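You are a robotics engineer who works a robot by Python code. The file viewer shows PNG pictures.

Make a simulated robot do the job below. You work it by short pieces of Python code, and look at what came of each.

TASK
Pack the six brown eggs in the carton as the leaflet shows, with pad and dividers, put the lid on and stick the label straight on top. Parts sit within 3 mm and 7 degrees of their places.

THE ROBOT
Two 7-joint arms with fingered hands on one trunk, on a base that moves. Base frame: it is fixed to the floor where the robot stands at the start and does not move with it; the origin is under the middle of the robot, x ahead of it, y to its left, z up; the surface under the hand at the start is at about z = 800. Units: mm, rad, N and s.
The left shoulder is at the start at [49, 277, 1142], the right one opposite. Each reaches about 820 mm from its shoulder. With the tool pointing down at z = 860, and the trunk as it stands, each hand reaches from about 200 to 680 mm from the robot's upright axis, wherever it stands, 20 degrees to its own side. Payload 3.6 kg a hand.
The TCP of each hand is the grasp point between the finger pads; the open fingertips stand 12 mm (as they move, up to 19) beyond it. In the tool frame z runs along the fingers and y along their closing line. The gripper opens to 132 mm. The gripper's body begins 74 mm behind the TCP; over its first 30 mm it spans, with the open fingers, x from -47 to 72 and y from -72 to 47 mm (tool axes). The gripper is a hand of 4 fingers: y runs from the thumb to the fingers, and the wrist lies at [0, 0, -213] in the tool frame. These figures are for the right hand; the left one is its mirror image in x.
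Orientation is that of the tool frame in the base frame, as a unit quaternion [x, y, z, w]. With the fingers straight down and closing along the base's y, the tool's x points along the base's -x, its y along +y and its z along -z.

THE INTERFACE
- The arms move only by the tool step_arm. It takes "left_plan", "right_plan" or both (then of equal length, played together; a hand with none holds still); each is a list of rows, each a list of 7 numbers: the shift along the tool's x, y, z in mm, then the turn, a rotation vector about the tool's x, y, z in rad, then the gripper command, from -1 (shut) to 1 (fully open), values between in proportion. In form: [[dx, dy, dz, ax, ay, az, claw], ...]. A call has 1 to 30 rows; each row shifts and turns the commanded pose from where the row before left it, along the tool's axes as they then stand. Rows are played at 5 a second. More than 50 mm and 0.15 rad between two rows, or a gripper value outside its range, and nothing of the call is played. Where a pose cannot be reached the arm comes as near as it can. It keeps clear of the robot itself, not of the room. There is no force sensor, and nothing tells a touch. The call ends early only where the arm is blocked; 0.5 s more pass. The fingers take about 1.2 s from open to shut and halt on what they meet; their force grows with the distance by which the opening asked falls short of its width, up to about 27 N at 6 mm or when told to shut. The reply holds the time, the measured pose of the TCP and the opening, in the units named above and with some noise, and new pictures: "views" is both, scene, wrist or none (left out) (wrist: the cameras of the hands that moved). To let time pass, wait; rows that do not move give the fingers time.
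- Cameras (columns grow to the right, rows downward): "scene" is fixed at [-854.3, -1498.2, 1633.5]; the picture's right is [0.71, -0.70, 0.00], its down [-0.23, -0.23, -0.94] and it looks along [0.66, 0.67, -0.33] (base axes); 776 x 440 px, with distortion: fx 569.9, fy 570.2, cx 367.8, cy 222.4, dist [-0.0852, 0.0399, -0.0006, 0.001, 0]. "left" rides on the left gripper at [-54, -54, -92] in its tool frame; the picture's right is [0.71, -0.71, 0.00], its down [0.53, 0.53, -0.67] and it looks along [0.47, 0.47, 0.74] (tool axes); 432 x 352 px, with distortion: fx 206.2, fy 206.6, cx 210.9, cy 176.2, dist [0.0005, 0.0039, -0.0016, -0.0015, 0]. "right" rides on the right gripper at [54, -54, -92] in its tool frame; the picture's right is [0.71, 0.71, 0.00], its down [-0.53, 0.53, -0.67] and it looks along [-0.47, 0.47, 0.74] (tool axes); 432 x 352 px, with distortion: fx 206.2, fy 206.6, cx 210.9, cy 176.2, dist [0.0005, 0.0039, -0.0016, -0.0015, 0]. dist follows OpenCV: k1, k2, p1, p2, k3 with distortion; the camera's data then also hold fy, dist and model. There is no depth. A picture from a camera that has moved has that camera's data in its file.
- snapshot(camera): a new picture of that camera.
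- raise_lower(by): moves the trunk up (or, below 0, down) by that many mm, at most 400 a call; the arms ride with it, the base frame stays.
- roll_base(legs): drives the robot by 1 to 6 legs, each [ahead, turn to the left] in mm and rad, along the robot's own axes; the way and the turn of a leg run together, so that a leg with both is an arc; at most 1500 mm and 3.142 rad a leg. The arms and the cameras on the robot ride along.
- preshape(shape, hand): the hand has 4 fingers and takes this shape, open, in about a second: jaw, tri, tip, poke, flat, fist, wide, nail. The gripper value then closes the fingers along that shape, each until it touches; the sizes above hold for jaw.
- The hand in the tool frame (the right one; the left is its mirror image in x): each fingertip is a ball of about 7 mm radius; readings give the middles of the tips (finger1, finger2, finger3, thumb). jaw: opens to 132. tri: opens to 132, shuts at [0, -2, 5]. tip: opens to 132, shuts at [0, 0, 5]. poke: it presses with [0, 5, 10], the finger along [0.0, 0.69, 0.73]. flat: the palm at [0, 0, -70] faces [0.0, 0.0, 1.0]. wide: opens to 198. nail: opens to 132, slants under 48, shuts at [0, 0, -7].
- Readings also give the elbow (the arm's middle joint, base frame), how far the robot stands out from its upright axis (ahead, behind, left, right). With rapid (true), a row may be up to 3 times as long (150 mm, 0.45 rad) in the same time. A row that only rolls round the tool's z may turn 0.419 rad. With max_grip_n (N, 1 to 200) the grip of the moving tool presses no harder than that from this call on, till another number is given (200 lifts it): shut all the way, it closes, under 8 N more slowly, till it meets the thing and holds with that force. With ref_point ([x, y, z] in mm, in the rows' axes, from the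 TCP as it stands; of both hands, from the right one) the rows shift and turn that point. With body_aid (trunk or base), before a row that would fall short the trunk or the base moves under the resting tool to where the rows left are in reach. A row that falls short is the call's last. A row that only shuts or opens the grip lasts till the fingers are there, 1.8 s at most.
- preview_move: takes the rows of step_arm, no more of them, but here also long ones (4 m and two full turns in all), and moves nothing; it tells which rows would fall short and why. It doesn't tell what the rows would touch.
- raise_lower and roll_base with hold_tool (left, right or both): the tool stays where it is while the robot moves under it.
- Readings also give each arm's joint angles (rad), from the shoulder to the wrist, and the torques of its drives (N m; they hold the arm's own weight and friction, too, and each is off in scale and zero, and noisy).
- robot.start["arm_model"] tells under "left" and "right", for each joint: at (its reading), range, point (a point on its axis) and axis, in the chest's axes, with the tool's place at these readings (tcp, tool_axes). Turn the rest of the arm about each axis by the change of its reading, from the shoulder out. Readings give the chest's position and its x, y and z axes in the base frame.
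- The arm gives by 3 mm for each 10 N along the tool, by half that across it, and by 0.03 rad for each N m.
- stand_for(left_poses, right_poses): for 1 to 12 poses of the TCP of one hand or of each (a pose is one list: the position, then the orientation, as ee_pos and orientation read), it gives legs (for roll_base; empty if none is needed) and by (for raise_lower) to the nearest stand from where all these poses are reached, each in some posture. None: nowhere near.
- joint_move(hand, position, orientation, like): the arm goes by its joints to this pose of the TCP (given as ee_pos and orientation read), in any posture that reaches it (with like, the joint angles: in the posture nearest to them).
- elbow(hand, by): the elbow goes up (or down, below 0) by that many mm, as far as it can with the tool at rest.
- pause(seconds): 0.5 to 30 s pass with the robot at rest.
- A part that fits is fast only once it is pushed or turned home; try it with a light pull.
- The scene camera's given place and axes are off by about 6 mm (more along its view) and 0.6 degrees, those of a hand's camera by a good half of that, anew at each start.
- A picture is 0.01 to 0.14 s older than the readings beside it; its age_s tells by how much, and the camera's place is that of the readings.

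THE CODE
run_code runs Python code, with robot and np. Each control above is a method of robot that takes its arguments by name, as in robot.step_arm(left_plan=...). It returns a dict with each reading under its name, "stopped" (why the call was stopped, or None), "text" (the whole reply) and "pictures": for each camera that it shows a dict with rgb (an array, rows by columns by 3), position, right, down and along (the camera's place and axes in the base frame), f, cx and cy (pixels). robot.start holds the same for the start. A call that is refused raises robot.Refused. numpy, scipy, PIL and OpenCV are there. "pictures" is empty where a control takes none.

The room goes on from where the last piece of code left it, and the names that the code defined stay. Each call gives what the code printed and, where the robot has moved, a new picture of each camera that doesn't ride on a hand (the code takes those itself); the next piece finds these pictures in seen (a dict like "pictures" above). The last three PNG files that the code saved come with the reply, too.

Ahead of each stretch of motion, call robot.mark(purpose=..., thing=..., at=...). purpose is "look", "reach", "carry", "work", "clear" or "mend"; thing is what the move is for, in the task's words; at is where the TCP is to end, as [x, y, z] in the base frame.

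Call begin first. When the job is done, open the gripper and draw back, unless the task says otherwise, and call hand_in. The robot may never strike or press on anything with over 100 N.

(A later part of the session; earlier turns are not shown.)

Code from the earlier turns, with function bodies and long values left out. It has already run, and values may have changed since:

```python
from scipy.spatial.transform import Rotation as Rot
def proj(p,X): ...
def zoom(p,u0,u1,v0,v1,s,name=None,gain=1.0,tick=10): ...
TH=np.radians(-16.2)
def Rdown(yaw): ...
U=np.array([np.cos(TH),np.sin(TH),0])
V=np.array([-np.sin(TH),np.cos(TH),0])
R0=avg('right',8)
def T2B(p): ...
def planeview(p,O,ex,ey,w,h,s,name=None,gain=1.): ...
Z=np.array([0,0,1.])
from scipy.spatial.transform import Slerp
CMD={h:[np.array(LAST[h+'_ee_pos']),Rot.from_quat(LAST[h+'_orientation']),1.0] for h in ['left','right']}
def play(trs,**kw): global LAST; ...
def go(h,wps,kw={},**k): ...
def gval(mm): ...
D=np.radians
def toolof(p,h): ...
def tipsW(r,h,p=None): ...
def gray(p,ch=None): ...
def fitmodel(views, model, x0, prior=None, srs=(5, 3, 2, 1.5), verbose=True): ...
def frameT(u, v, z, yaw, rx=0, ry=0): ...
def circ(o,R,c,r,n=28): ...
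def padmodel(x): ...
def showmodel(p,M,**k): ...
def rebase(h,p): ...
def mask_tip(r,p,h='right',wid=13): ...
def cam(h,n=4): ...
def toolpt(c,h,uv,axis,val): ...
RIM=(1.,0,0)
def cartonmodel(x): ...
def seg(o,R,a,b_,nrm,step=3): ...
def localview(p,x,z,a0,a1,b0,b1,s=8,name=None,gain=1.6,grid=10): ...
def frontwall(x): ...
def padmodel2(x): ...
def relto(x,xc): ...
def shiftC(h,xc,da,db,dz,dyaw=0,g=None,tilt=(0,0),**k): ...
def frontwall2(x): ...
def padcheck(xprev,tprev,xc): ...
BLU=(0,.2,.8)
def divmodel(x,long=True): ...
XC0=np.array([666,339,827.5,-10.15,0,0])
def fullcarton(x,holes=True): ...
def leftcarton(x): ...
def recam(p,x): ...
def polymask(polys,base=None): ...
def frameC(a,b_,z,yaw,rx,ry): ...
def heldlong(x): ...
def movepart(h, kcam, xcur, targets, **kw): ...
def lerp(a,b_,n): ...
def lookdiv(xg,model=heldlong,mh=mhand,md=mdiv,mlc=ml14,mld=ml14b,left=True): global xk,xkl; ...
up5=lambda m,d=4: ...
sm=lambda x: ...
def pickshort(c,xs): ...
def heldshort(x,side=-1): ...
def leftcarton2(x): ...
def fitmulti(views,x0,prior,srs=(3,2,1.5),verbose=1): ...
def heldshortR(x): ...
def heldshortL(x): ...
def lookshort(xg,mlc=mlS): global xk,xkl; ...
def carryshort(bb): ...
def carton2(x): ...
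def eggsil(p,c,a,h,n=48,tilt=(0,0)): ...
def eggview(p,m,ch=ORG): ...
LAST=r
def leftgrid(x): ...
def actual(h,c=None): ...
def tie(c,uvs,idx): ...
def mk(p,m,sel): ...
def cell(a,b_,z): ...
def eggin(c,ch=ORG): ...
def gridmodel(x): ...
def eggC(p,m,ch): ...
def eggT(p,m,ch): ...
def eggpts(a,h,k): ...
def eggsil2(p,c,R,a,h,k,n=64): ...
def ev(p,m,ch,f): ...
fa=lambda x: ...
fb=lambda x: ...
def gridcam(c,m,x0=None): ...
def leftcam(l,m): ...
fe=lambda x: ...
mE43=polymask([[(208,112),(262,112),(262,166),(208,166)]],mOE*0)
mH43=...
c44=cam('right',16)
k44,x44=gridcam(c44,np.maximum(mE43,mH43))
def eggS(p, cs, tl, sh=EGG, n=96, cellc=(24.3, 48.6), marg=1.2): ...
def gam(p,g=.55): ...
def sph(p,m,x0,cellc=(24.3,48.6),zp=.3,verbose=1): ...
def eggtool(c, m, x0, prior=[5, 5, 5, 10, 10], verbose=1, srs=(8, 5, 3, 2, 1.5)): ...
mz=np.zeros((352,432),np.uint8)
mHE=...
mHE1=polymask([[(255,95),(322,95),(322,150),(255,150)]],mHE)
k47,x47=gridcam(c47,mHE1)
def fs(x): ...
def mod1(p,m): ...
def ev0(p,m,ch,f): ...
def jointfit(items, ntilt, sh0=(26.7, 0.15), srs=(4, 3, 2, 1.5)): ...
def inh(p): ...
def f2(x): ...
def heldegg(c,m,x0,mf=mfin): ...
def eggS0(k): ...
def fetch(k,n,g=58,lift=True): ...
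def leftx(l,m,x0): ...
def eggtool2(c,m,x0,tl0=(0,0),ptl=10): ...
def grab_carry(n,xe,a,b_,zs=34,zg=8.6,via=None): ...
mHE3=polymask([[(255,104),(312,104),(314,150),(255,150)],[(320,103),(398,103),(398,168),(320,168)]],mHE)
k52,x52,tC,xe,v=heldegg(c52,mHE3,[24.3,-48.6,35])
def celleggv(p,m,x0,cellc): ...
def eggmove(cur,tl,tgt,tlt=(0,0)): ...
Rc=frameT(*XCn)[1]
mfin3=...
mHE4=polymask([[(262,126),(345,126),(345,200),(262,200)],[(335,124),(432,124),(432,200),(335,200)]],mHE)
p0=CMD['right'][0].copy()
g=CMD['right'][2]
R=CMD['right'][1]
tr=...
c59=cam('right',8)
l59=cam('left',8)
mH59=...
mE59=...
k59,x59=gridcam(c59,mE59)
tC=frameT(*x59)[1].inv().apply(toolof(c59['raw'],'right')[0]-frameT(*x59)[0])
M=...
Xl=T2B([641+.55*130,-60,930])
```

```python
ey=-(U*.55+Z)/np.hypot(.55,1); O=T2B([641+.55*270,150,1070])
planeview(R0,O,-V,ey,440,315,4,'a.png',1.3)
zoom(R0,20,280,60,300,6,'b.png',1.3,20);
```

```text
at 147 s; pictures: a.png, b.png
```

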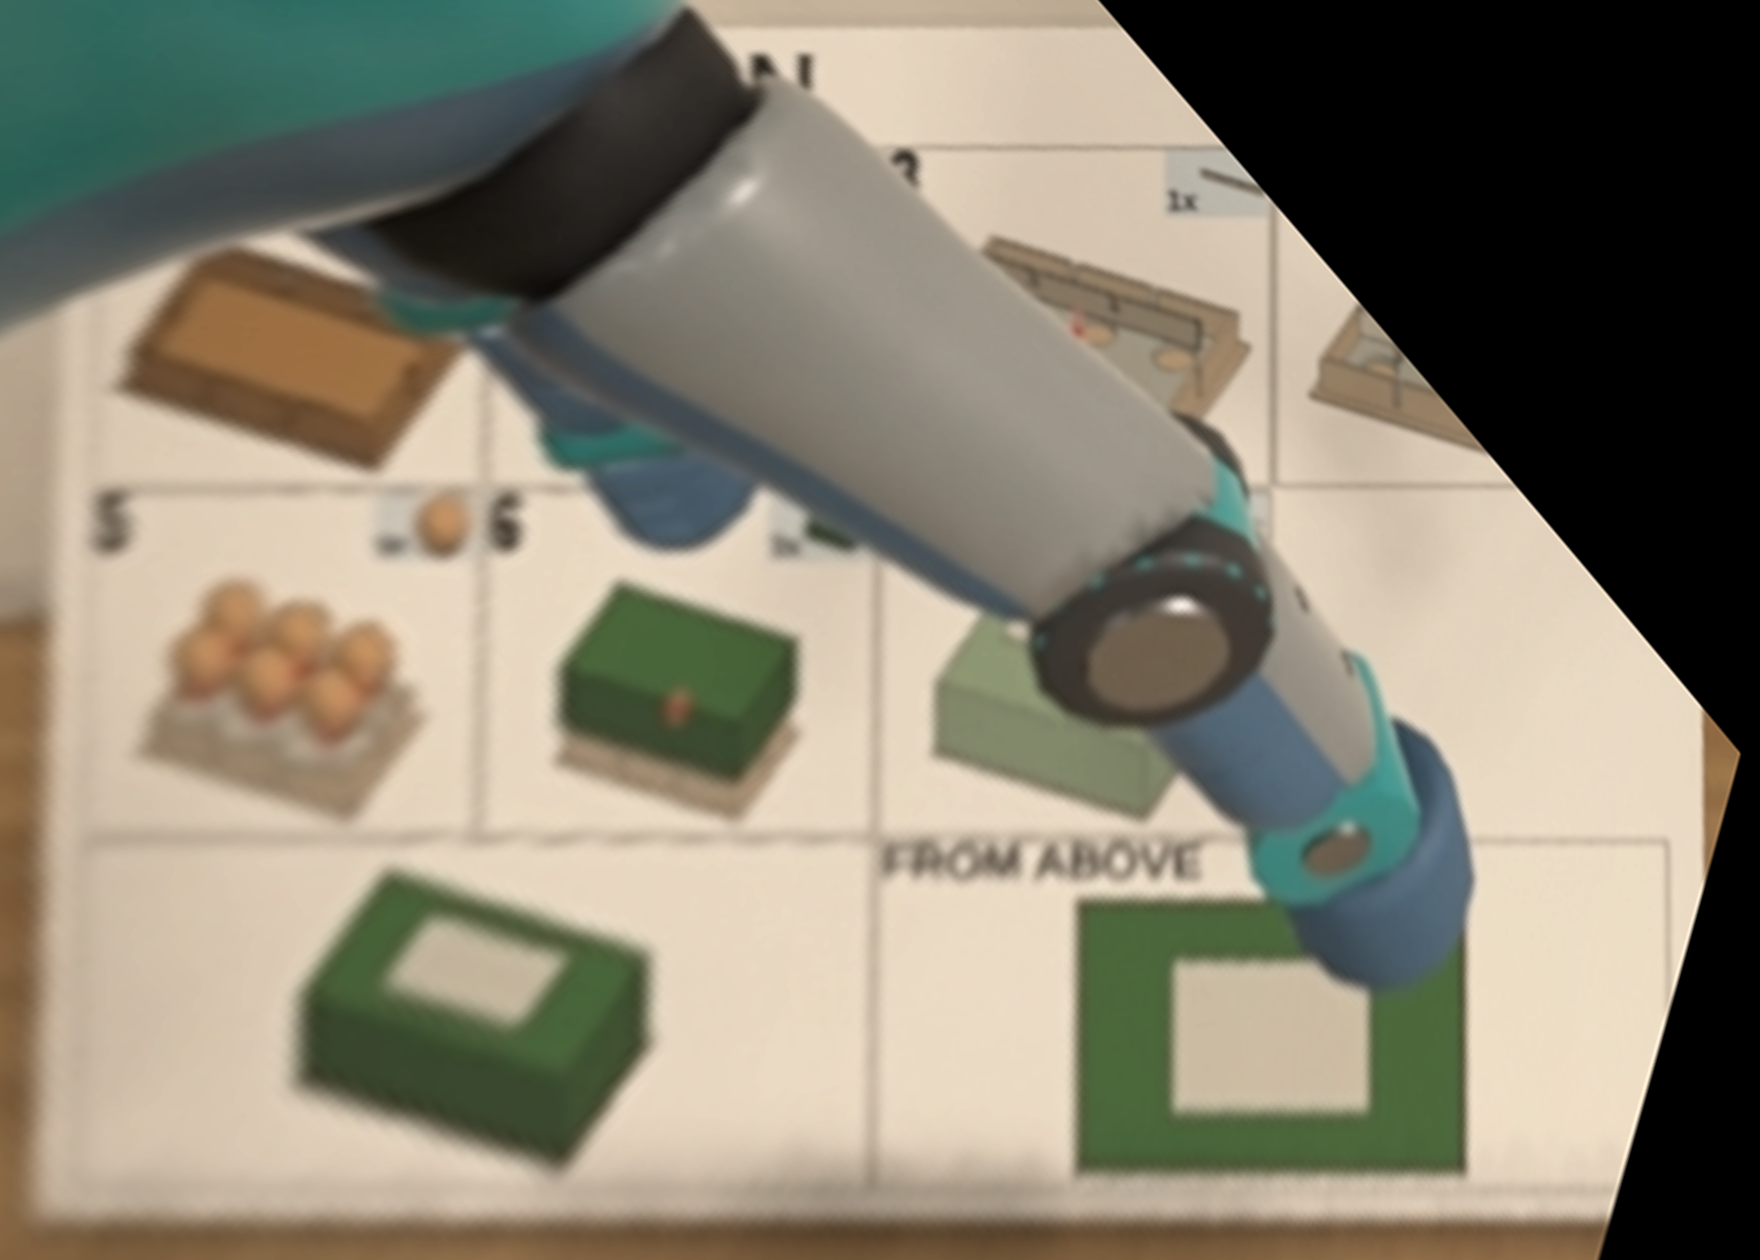

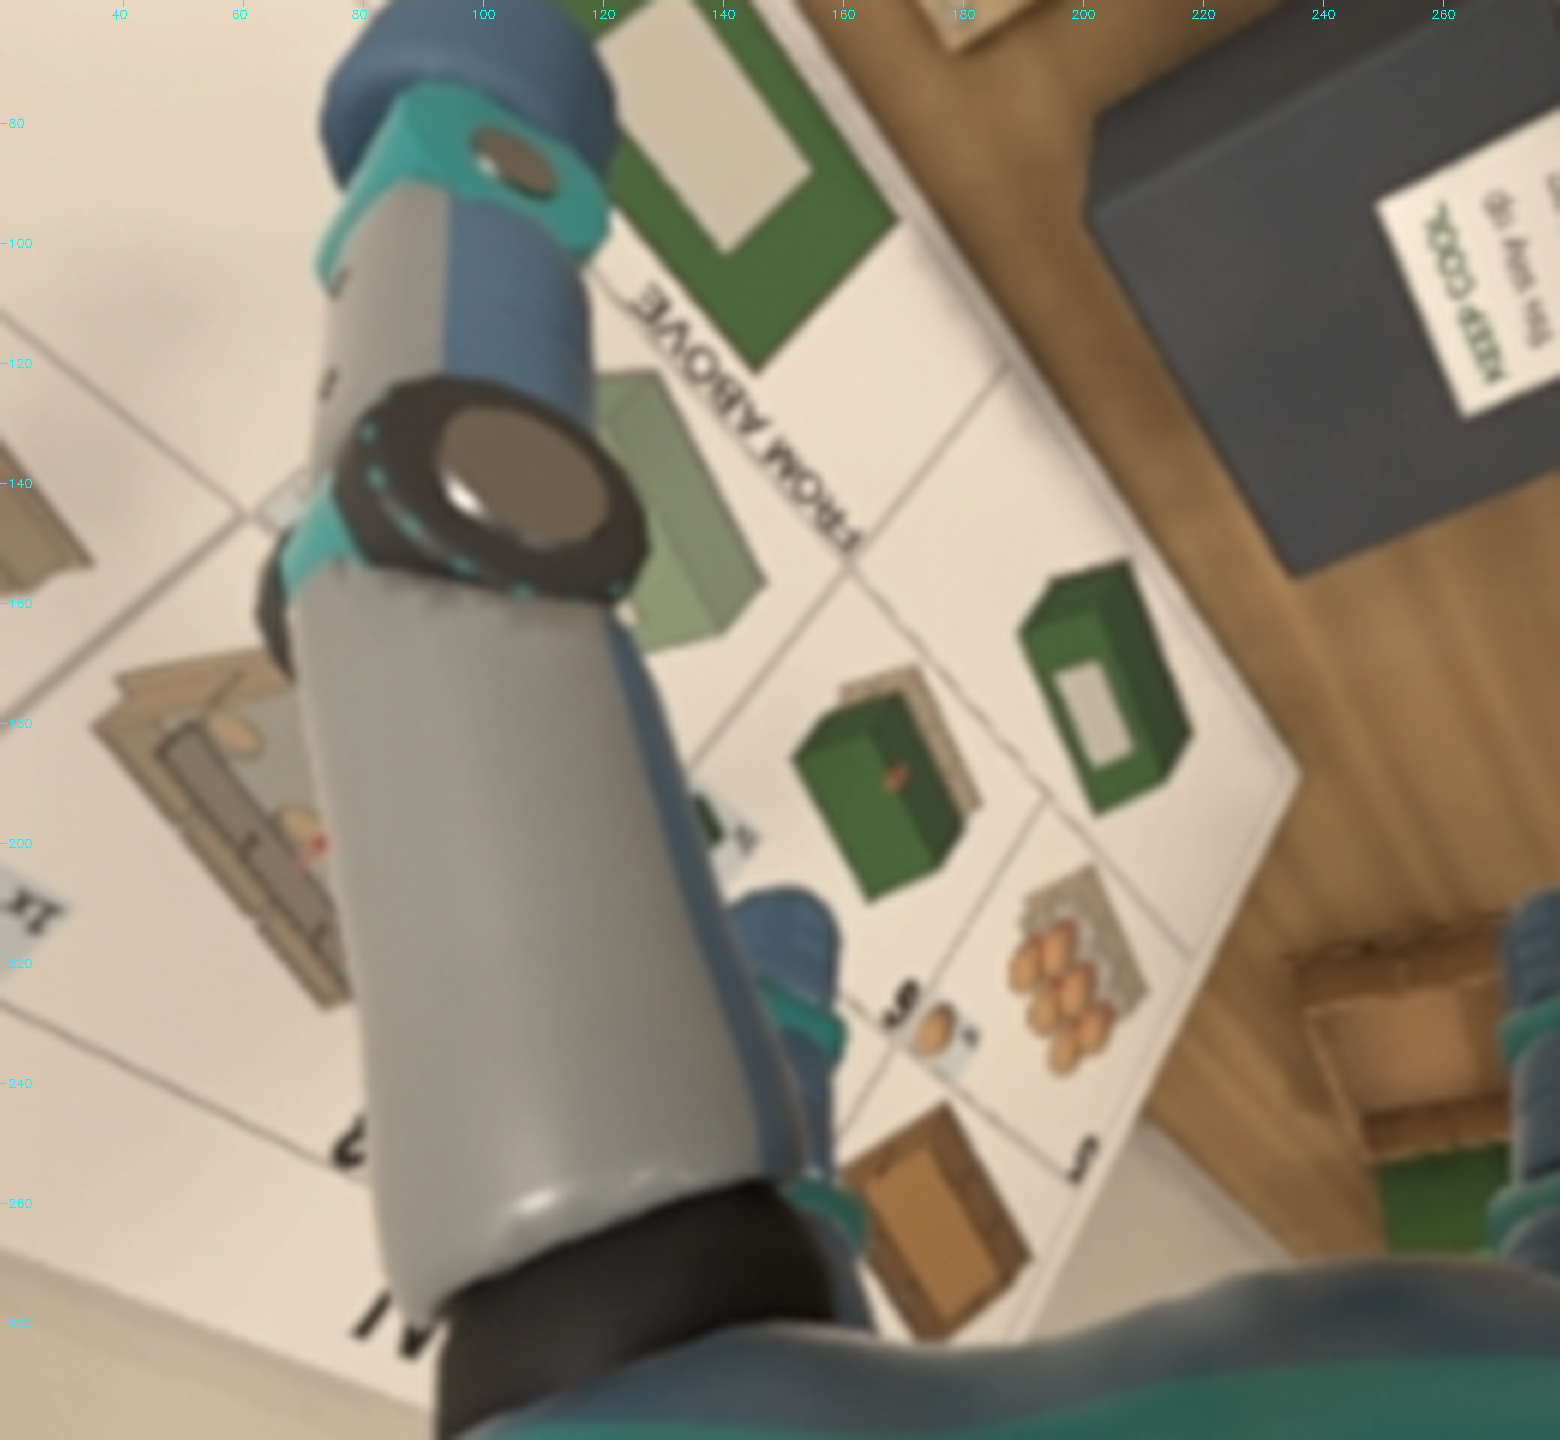

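```python
XCn=[671.6,337.7,827.7,-9.6]; Rc=frameT(*XCn)[1]
robot.mark(purpose='mend',thing='egg 2',at=[float(x) for x in cell(24,-3.8,15.5)])
CMD['right'][0]=cell(*tC)
go('right',[(cell(23.7,-3.8,15.8),None,None)],vmax=9)
c60=cam('right',8)
mHE5=polymask([[(95,122),(190,122),(190,200),(95,200)],[(250,116),(345,116),(345,200),(250,200)]],mHE)
k60,x60,tC,xe,v=heldegg(c60,mHE5,[23.5,-3.1,7.5],mfin3); print(LAST['right_fingertips'])
showmodel(gam(k60,.75),v[2](xe),s=6,box=(120,315,100,215),name='a.png');
```

```text
right t 147.9 T [696.3 332.  845.2] err [2.  2.  1.7] rot [ 0.1 -0.2 -0. ] gap 46.1 q [1.293, 0.302, -1.023, 1.122, 1.243, -1.56, 0.391] elbow [ 517.   85. 1049.]
fit [671.48 338.13 827.49  -9.36   0.18   0.17] med 0.16 122
fit [23.   -3.33  6.77 13.09 -1.21] sd [0.24 0.05 0.25 0.85 1.08] [(51, 0.0)]
TCP [23.9 -3.6 17.1] egg rel. TCP in tool [ 0.1 -1.  10.3]
[[30.8, 0.3, 6.1], [0.4, 30.5, 4.7], [-30.8, 0.2, 5.2], [0.1, -29.6, 6.2]]
at 148 s; pictures: scene, a.png
```

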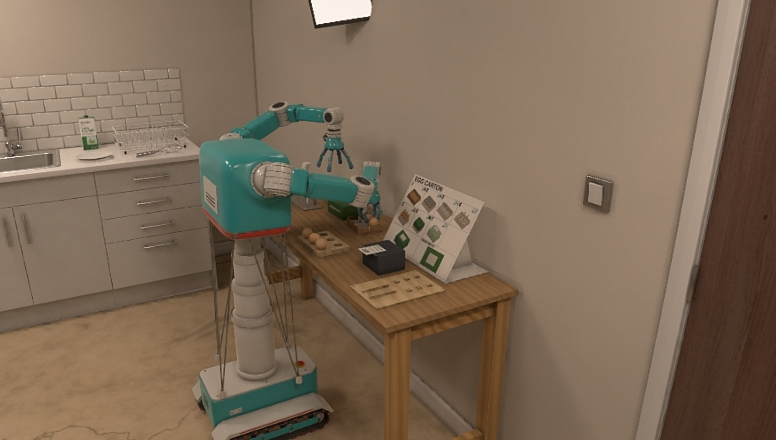

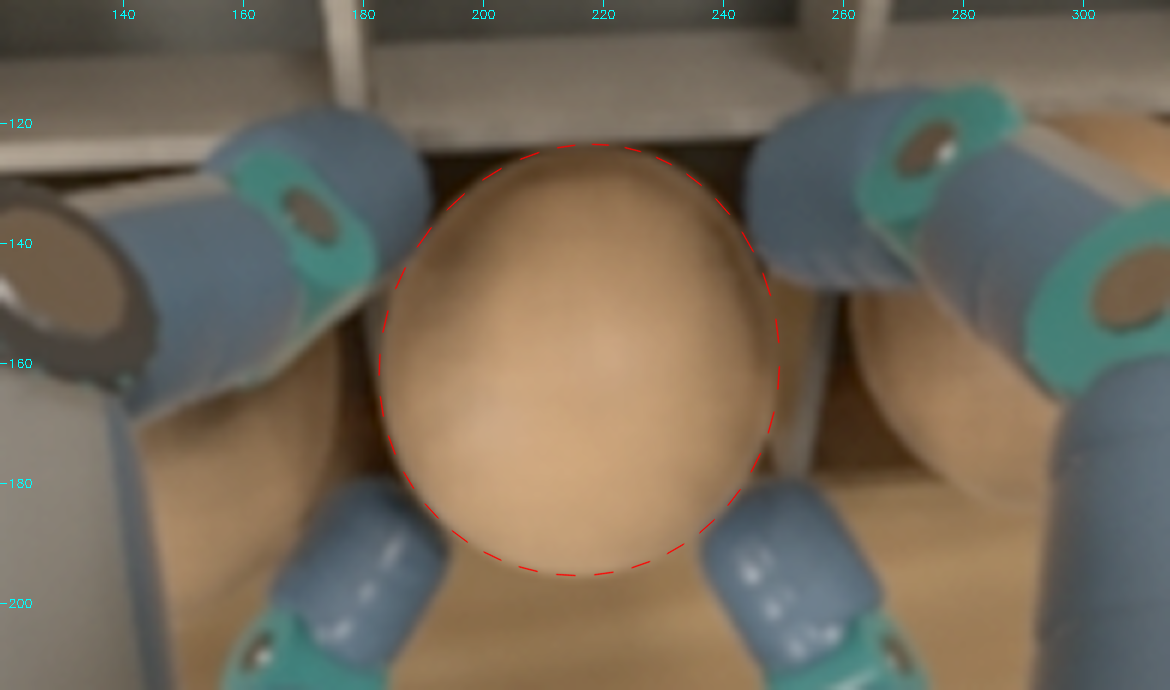

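```python
R=CMD['right'][1]; d=R.apply([.4,-.7,1.2])
go('right',[(CMD['right'][0]+d,None,gval(43))],n=1)
go('right',[(None,None,-1)],n=1,kw=dict(max_grip_n=3))
c61=cam('right',6); k61,x61,tC,xe,v=heldegg(c61,mHE5,[23.5,-3.1,7.5]); print(LAST['right_fingertips'])
showmodel(gam(k61,.75),v[2](xe),s=6,box=(120,315,100,215),name='a.png');
```

```text
right t 148.8 T [696.1 329.6 843.6] err [ 2.6 -0.4  1.3] rot [ 0.  -0.3 -0.2] gap 44.4 q [1.292, 0.302, -1.025, 1.124, 1.239, -1.56, 0.391] elbow [ 513.   84. 1047.]
right t 149.5 T [696.  329.3 844. ] err [ 2.4 -0.7  1.7] rot [ 0. -0. -0.] gap 34.1 q [1.293, 0.3, -1.025, 1.122, 1.243, -1.564, 0.391] elbow [ 513.   84. 1047.]
fit [672.89 338.22 827.61  -9.47  -0.27   0.17] med 0.16 116
fit [22.87 -3.34  6.71 13.68 -1.97] sd [0.3  0.07 0.3  1.38 1.22] [(43, 0.0)]
TCP [23.  -5.1 16.8] egg rel. TCP in tool [ 0.6  0.6 10.2]
[[27.4, -1.0, 5.9], [0.1, 27.0, 5.6], [-25.5, -0.2, 6.0], [-0.2, -24.7, 6.0]]
at 150 s; pictures: scene, a.png
```

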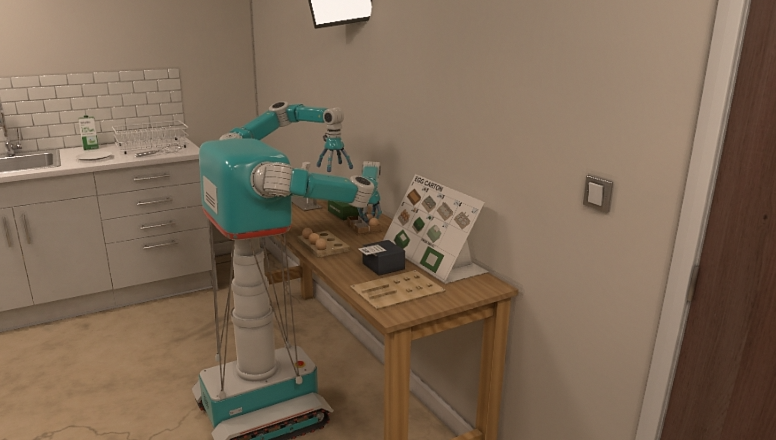

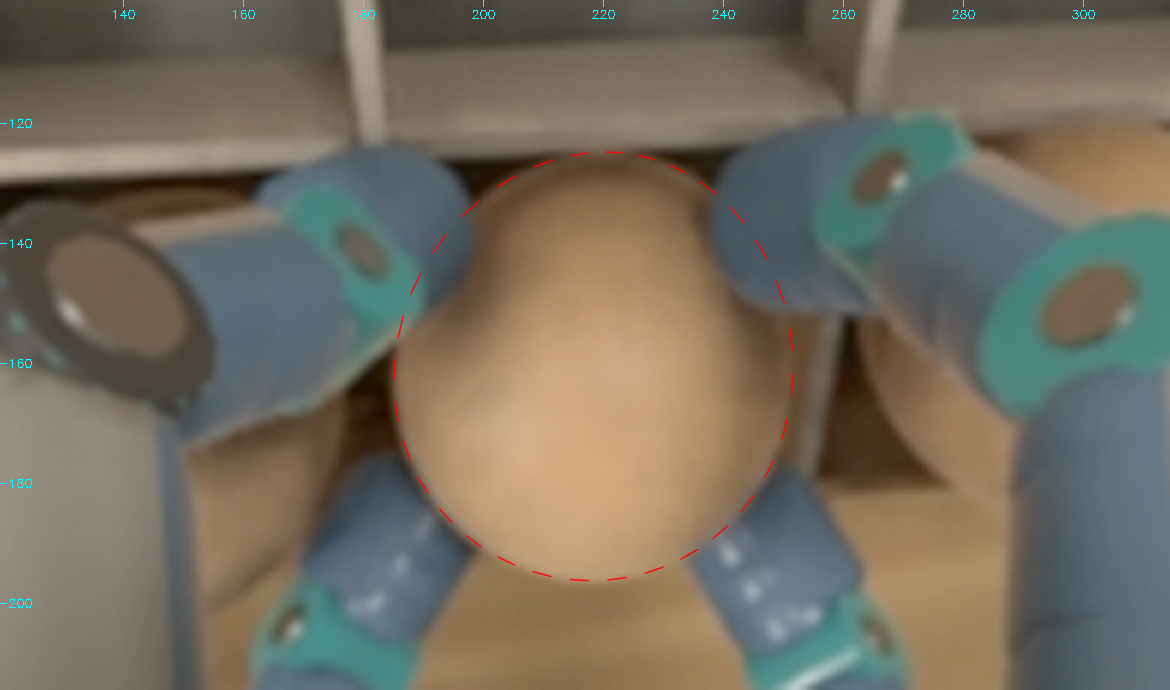

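```python
p1,R1_=eggmove([23.2,-3.3,6.5],(12.9,-1.8),[24.1,-2.7,7.2],(4.5,0))
go('right',[(p1,R1_,None)],n=4)
c62=cam('right',8); k62,x62,tC,xe,v=heldegg(c62,mHE5,[23.5,-2.7,7.5]); print(LAST['right_fingertips'])
showmodel(gam(k62,.75),v[2](xe),s=6,box=(120,315,100,215),name='a.png');
```

```text
right t 150.8 T [697.1 332.9 843.1] err [ 2.   1.  -0.1] rot [ 0.6 -0.1 -0.1] gap 36.8 q [1.372, 0.192, -1.066, 0.918, 1.25, -1.649, 0.339] elbow [ 517.  124. 1062.]
fit [670.79 337.13 828.05  -9.51   0.31   0.24] med 0.15 131
fit [23.72 -0.55  7.48  7.14 -0.07] sd [0.36 0.08 0.38 1.18 1.23] [(43, 0.0)]
TCP [24.3 -0.9 16.2] egg rel. TCP in tool [0.8 0.4 8.7]
[[25.4, -0.5, 6.1], [-0.3, 25.2, 5.0], [-24.0, -0.4, 5.0], [0.5, -24.2, 5.5]]
at 151 s; pictures: scene, a.png
```

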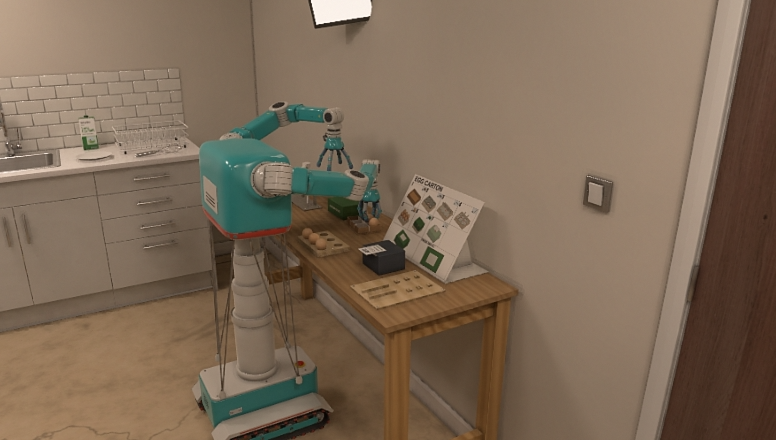

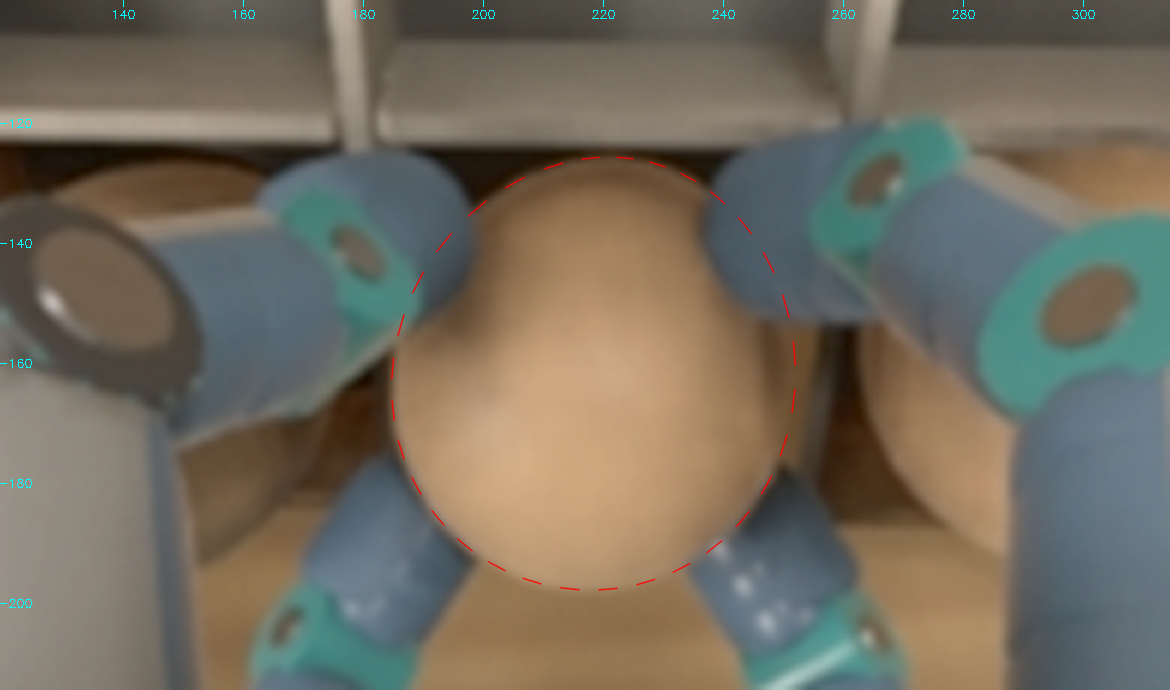

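```python
p1,R1_=eggmove([24.2,-0.55,7.3],(6.2,0),[24.1,-3.2,6.9],(4.5,0))
go('right',[(p1,R1_,None)],n=2,kw=dict(max_grip_n=1.5))
c63=cam('right',8); k63,x63,tC,xe,v=heldegg(c63,mHE5,[23.5,-2.7,7.5]); print(LAST['right_fingertips'])
showmodel(gam(k63,.75),v[2](xe),s=6,box=(120,315,100,215),name='a.png');
```

```text
right t 151.6 T [695.1 329.9 843.4] err [0.5 0.3 0.6] rot [ 0.3  0.2 -0. ] gap 37.5 q [1.384, 0.176, -1.079, 0.892, 1.246, -1.67, 0.335] elbow [ 513.  130. 1067.]
fit [671.39 336.59 828.53  -9.4    0.24   0.25] med 0.19 129
fit [23.5  -2.61  7.    2.51 -0.28] sd [0.26 0.07 0.27 1.31 0.94] [(46, 0.0)]
TCP [23.5 -2.4 16.1] egg rel. TCP in tool [0.2 0.8 9.1]
[[26.2, 0.3, 5.1], [-0.3, 25.2, 5.0], [-24.4, 0.2, 3.7], [0.5, -24.2, 5.5]]
at 152 s; pictures: scene, a.png
```

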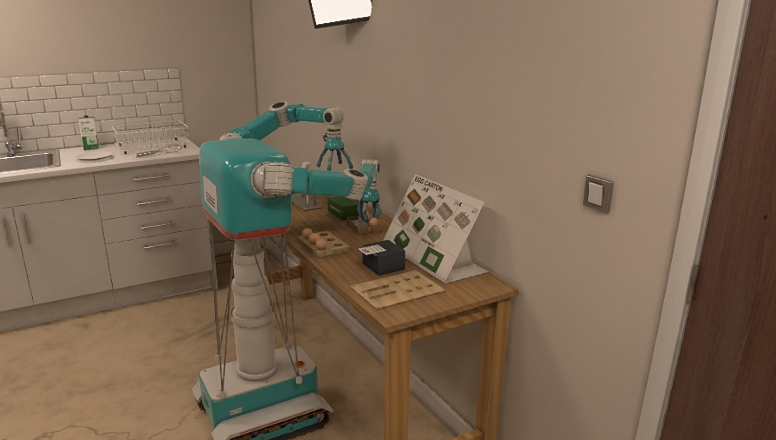

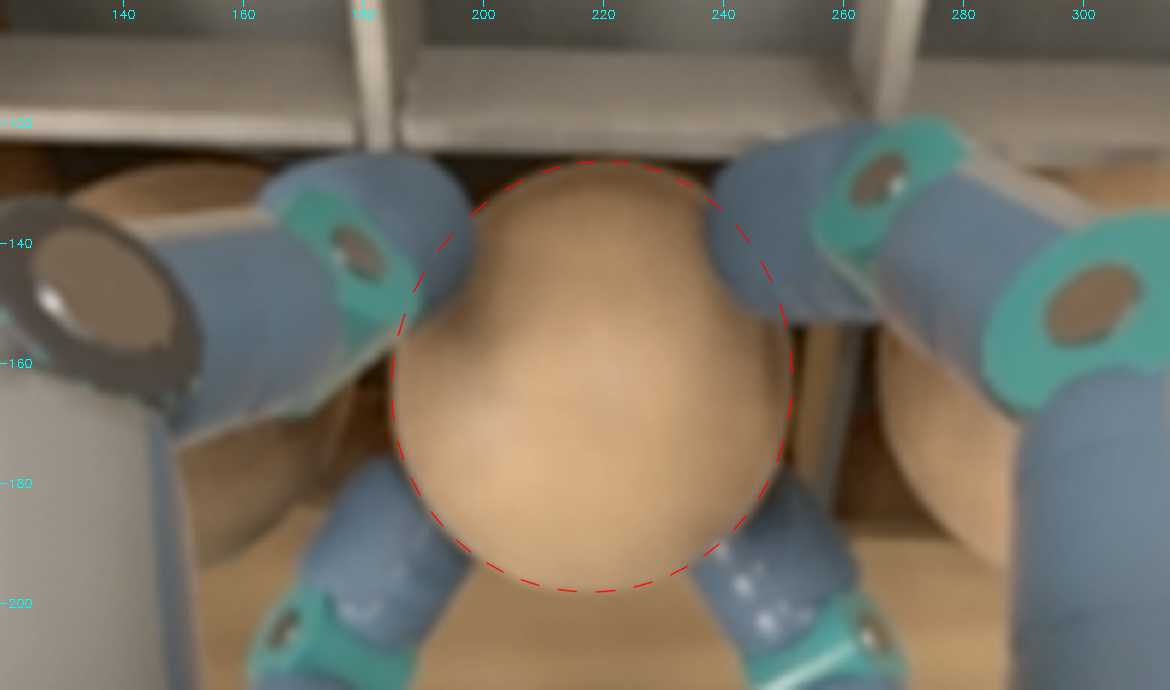

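```python
robot.mark(purpose='clear',thing='egg 2',at=[float(x) for x in cell(24,-2.5,50)])
go('right',[(None,None,gval(48))],n=1,kw=dict(max_grip_n=1))
c64=cam('right',8); k64,x64,tC,xe,v=heldegg(c64,mHE5,[23.5,-2.9,7],mfin3); print(LAST['right_fingertips'])
showmodel(gam(k64,.75),v[2](xe),s=6,box=(120,315,100,215),name='a.png');
```

```text
right t 152.9 T [696.3 330.7 842.3] err [ 1.7  1.1 -0.5] rot [ 0.3  0.2 -0. ] gap 46.8 q [1.382, 0.178, -1.079, 0.894, 1.246, -1.67, 0.335] elbow [ 515.  129. 1064.]
fit [671.2  337.23 826.82  -9.32   0.31   0.15] med 0.15 125
fit [ 21.27  -3.47   6.93  -7.63 -13.06] sd [0.23 0.08 0.26 2.19 1.6 ] [(52, 0.0)]
TCP [22.8 -3.6 15.2] egg rel. TCP in tool [ 1.4 -0.2  8.3]
[[30.8, -0.2, 5.7], [0.6, 29.3, 4.4], [-28.8, -0.1, 5.5], [-0.2, -29.7, 5.7]]
at 153 s; pictures: scene, a.png
```

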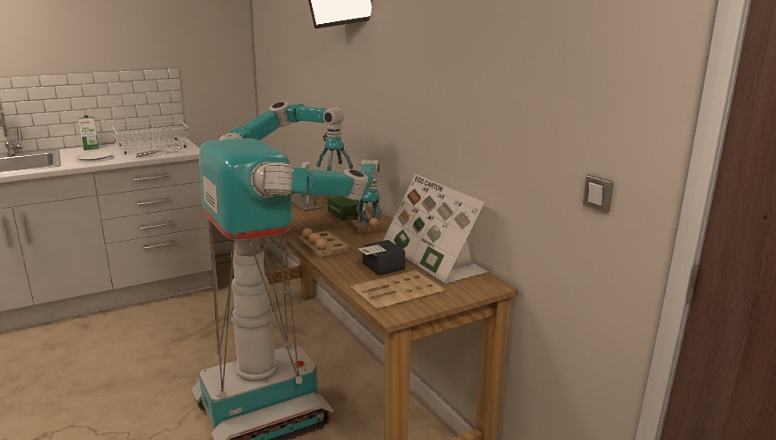

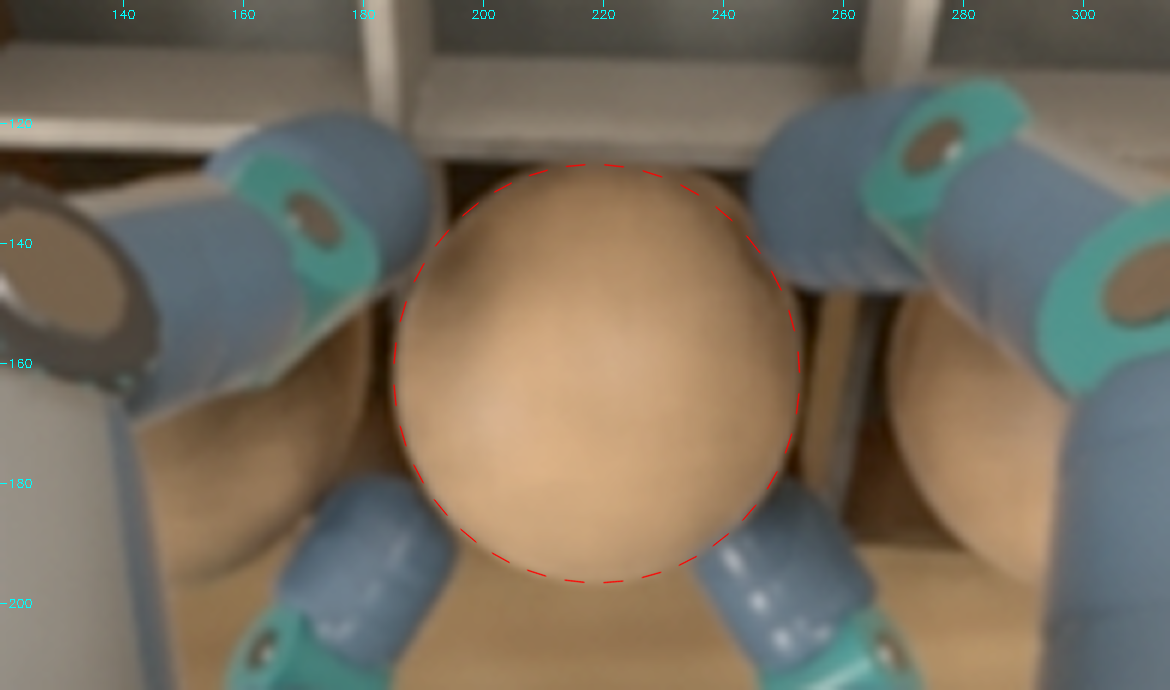

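```python
CMD['right'][0]=cell(*tC)
p0=CMD['right'][0].copy(); g=CMD['right'][2]; R=CMD['right'][1]
RE=Rdown(TH+D(-54.6)); sl=Slerp([0,1],Rot.concatenate([R,RE]))
tr=[(p0+Rc.apply([-.3,0,2.5]),R,g),(p0+Rc.apply([-.3,0,8]),R,g),(p0+Rc.apply([-.3,0,17]),R,g),(p0+Rc.apply([0,-1,28]),R,g),(cell(23.5,-12,50),sl(.3),g),(cell(24,-30,51),sl(.65),g),(cell(24.3,-45,48),sl(.9),g),(cell(24.3,-50,45),RE,g)]
play({'right':tr})
c65=cam('right',8); l65=cam('left',8)
zoom(c65,0,432,0,352,2,'a.png',1.3,20); zoom(l65,190,300,100,210,8,'b.png',1.4,10);
```

```text
right t 154.8 T [689.  283.3 870.5] err [ 1.8 -1.1 -2.2] rot [ 0.5 -0.  -0.4] gap 47.5 q [1.316, 0.426, -1.04, 1.269, 1.286, -1.663, 0.428] elbow [ 518.   52. 1065.]
at 155 s; pictures: scene, a.png, b.png
```

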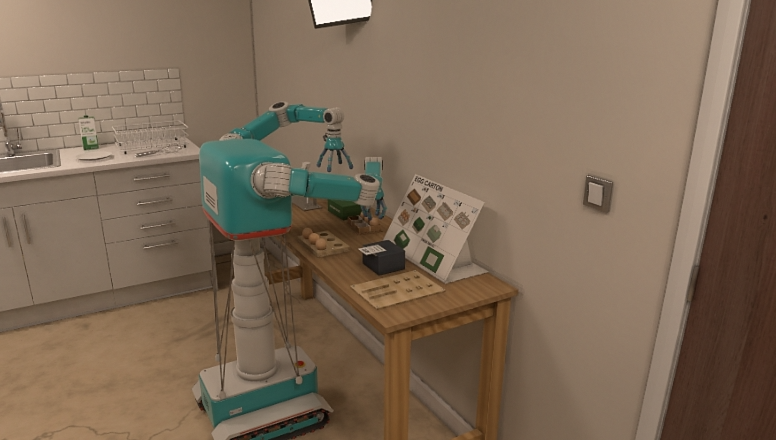

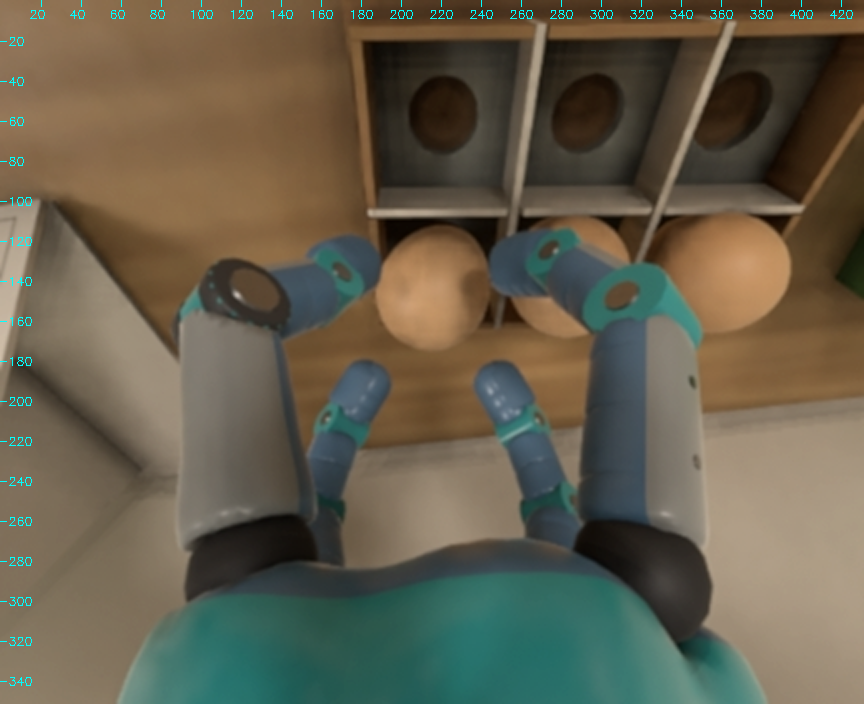

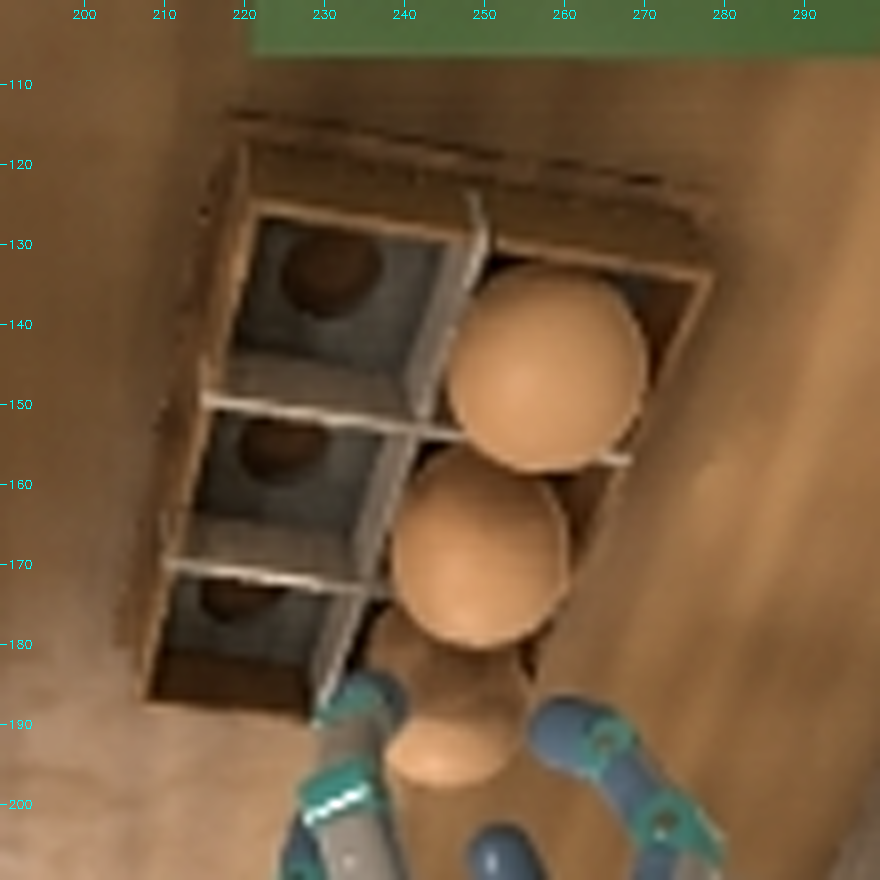

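```python
mE65=polymask([[(185,110),(246,110),(246,178),(185,178)],[(254,106),(318,106),(318,170),(254,170)],[(322,104),(400,104),(400,170),(322,170)]],mH59)
XCn=[674.5,337.7,827.7,-9.3]
k65,x65=gridcam(c65,mE65); tC=frameT(*x65)[1].inv().apply(toolof(c65['raw'],'right')[0]-frameT(*x65)[0]); print('TCP',tC.round(1))
ml65=polymask([[(243,130),(273,130),(273,160),(264,183),(290,186),(290,215),(222,215),(228,182),(236,175),(237,156)]])
xl65=leftx(l65,ml65,[673.5,338.5,829,-9.5]); kl65=recam(l65,xl65)
m2=polymask([[(243,130),(274,130),(274,160),(243,160)]]); m3=polymask([[(236,130),(274,130),(274,182),(236,182)],[(222,182),(238,182),(242,190),(240,215),(222,215)]])
M=[];ML=[]
for x0,cc,ml in (([24.5,-51.5,6.5,10,0],(24.3,-48.6),m3),([22,-3.3,6.5,5,-4],(24.3,0),m2),([20.4,48.6,6.5,0,-6],(24.3,48.6),mz)):
    x0=np.array(x0,float); vs=[celleggv(k65,mH59,x0,cc),celleggv(kl65,ml,x0,cc)]; e=fitmulti(vs,x0,[3,3,2,10,10],srs=(4,3,2,1.5)); M+=vs[0][2](e); ML+=vs[1][2](e)
    if cc[1]<-1: e3=e; fitmulti(vs[:1],e,[3,3,2,10,10],srs=(2,1.5))
showmodel(gam(k65,.65),M,s=7,box=(175,405,90,190),gain=1.05,name='a.png'); showmodel(gam(kl65,.65),ML,s=12,box=(225,285,125,205),gain=1.05,name='b.png');
```

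```text
fit [674.78 338.52 828.16  -9.18   0.19   0.45] med 0.16 146
TCP [ 21.6 -51.9  43.3]
fit [674.01 338.82 829.23  -9.54  -0.15   0.27] med 0.09 96
fit [ 28.27 -52.18   4.8   18.74  10.4 ] sd [0.19 0.06 0.25 0.61 0.71] [(72, -0.1), (34, 0.1)]
fit [ 26.78 -51.95   6.9   17.19   6.95] sd [0.23 0.05 0.28 0.59 0.82] [(70, -0.0)]
fit [21.77 -2.89  5.89 12.85  0.48] sd [0.08 0.08 0.14 1.72 1.12] [(35, -0.1), (59, 0.1)]
fit [20.3  48.7   6.17 -1.14 -6.21] sd [0.06 0.07 0.07 0.92 0.87] [(46, -0.0), (72, -0.0)]
at 155 s; pictures: a.png, b.png
```

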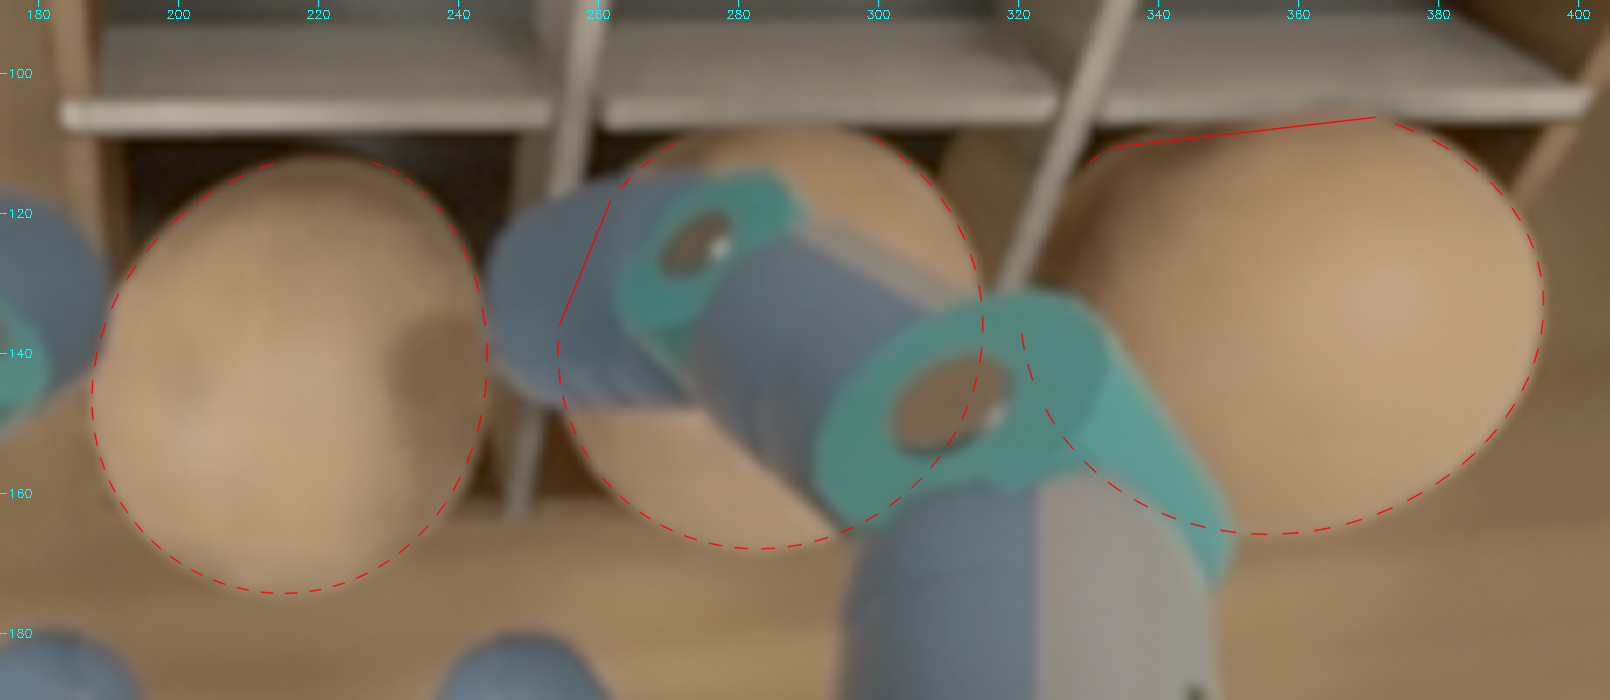

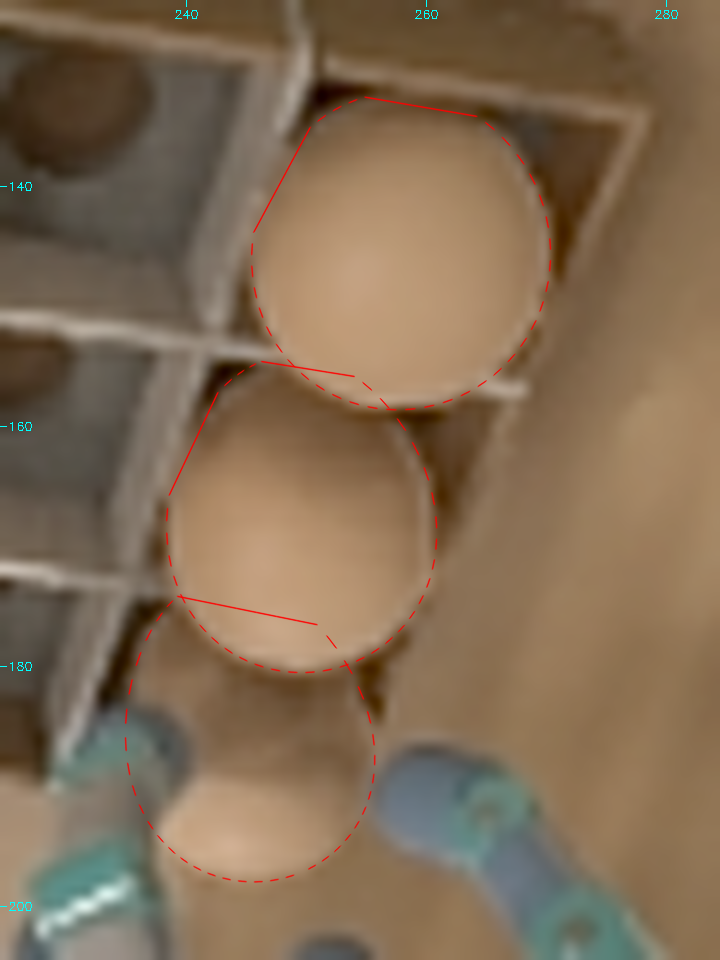

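```python
XCn=[674.8,338.2,827.9,-9.3]; Rc=frameT(*XCn)[1]
def RH(rx,ry): return Rc*Rot.from_rotvec([D(rx),D(ry),0])*Rc.inv()*RE
robot.mark(purpose='mend',thing='egg 3',at=[float(x) for x in cell(27.7,-53.2,17.5)])
CMD['right'][0]=cell(*tC)
go('right',[(cell(27.0,-54.2,34),RH(6,2),gval(54)),(cell(27.0,-53.2,17.3),None,gval(52))],vmax=8,wmax=.06)
c66=cam('right',8)
mfin4=polymask([[(150,110),(180,110),(189,123),(189,138),(179,152),(150,160)],[(245,123),(254,112),(290,112),(290,154),(255,154),(245,140)]])
k66,x66,tC,xe,v=heldegg(c66,mHE4,[27,-52,6.5],mfin4); print(LAST['right_fingertips'])
showmodel(gam(k66,.75),v[2](xe),s=6,box=(120,315,100,215),name='a.png');
```

```text
right t 156.3 T [695.3 282.2 845. ] err [ 2.4  0.8 -0.2] rot [ 0.  -0.1 -0.4] gap 52.4 q [1.244, 0.44, -1.009, 1.244, 1.293, -1.571, 0.361] elbow [ 513.   38. 1042.]
fit [674.71 338.79 826.99  -9.14   0.34   0.57] med 0.23 149
fit [ 27.03 -52.17   6.67  16.73   8.44] sd [0.18 0.04 0.19 0.52 0.61] [(62, -0.0)]
TCP [ 28.  -52.5  18.6] egg rel. TCP in tool [-0.1 -1.1 11.9]
[[32.5, -0.2, 4.6], [0.1, 32.6, 6.1], [-32.9, 0.4, 5.5], [0.5, -32.9, 5.2]]
at 156 s; pictures: scene, a.png
```

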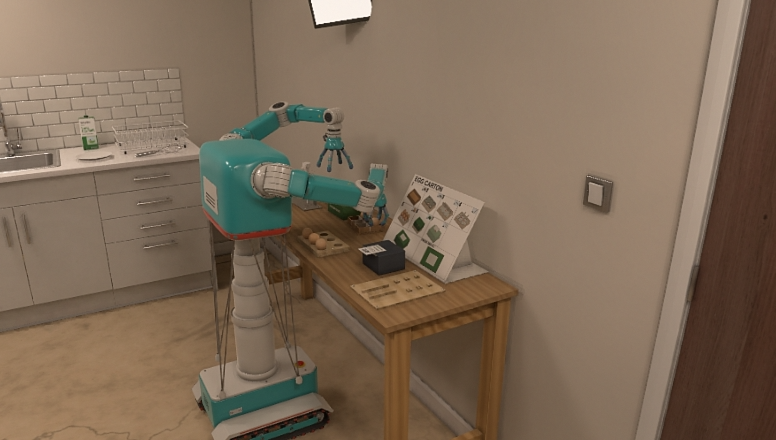

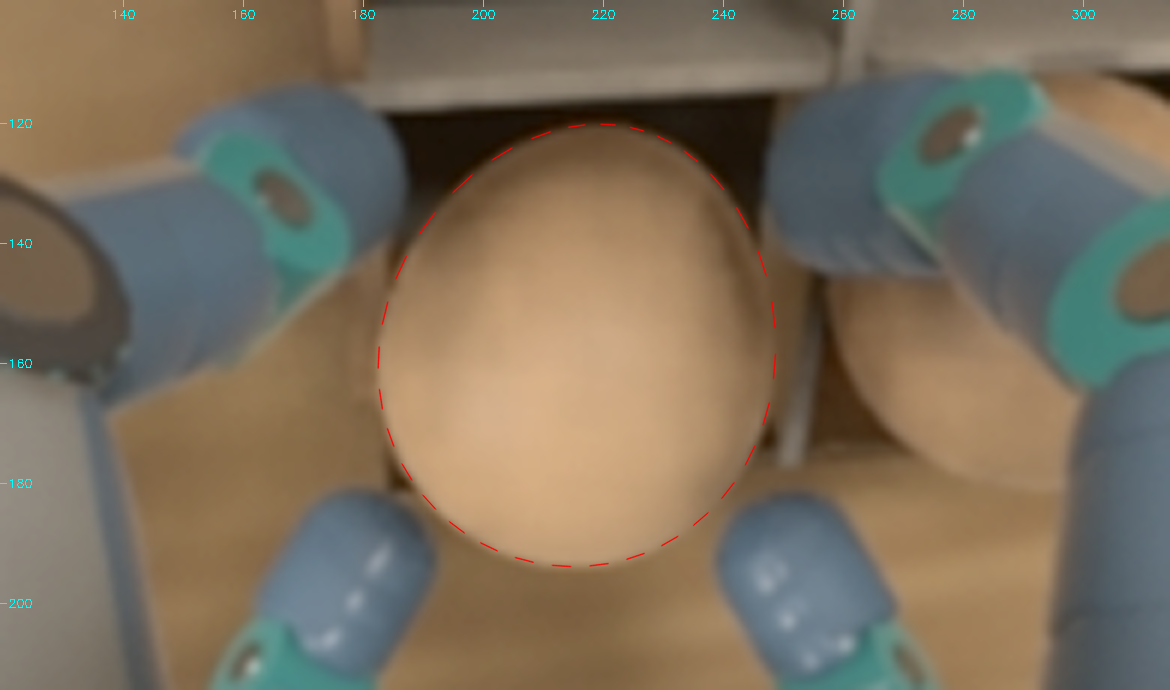

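```python
def gridfree(x):
    o,R=frameT(*x[:6]); M=[]; dl,d1,d2,A,w,t=x[6:12]; pt=48.6
    for a,b_ in [(-69,-29),(-20,20),(29,69)]:
        M.append((*seg(o,R,[-A+w,a,0],[-A+w,b_,0],[1,0,0],-10),-1,'step',RIM))
        M.append((*seg(o,R,[A,a,0],[A,b_,0],[1,0,0],-10),1,'ridge',RIM))
        for s_ in (-1,1): M.append((*seg(o,R,[dl+s_*t,a,0],[dl+s_*t,b_,0],[s_,0,0],-10),-1,'step',BLU))
    for b0,ch,ww in ((-A-pt/2,RIM,w),(-pt/2+d1,BLU,t),(pt/2+d2,BLU,t),(A+pt/2,RIM,w)):
        for a,b_ in [(-44,-5),(5,44)]:
            for s_ in (-1,1): M.append((*seg(o,R,[a,b0+s_*ww,0],[b_,b0+s_*ww,0],[0,s_,0],-10),-1,'step',ch))
    return M
for nm,m,xx in (('c44',np.maximum(mE43,mH43),x44),('c47',mHE1,x47),('c52',mHE3,x52),('c59',mE59,x59),('c65',mE65,x65)):
    print(nm,end=' '); xg_=fitmulti([(globals()[nm],m,gridfree)],np.r_[xx,0,0,0,48.6,1.5,1.35],[4,4,3,2,.3,.3,1,1,1,.3,.5,.5],srs=(3,2,1.5),verbose=0); print(xg_.round(2)[3:])
k_=recam(c44,x44); localview(k_,XC0,0,-58,58,-84,84,s=8,name='a.png',gain=1.5);
```

```text
c44 [-10.9   -0.3    0.09  -0.25  -0.    -0.09  48.58   1.52   1.49]
c47 [-10.75  -0.08   0.12  -0.34   0.03   0.06  48.59   1.49   1.42]
c52 [-10.04  -0.13   0.38  -0.34  -0.17   0.19  48.59   1.5    1.39]
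c59 [-9.35  0.07  0.12 -0.3  -0.31  0.22 48.47  1.48  1.43]
c65 [-9.2  -0.11  0.41 -0.3  -0.23  0.13 48.59  1.5   1.39]
at 156 s; pictures: a.png
```

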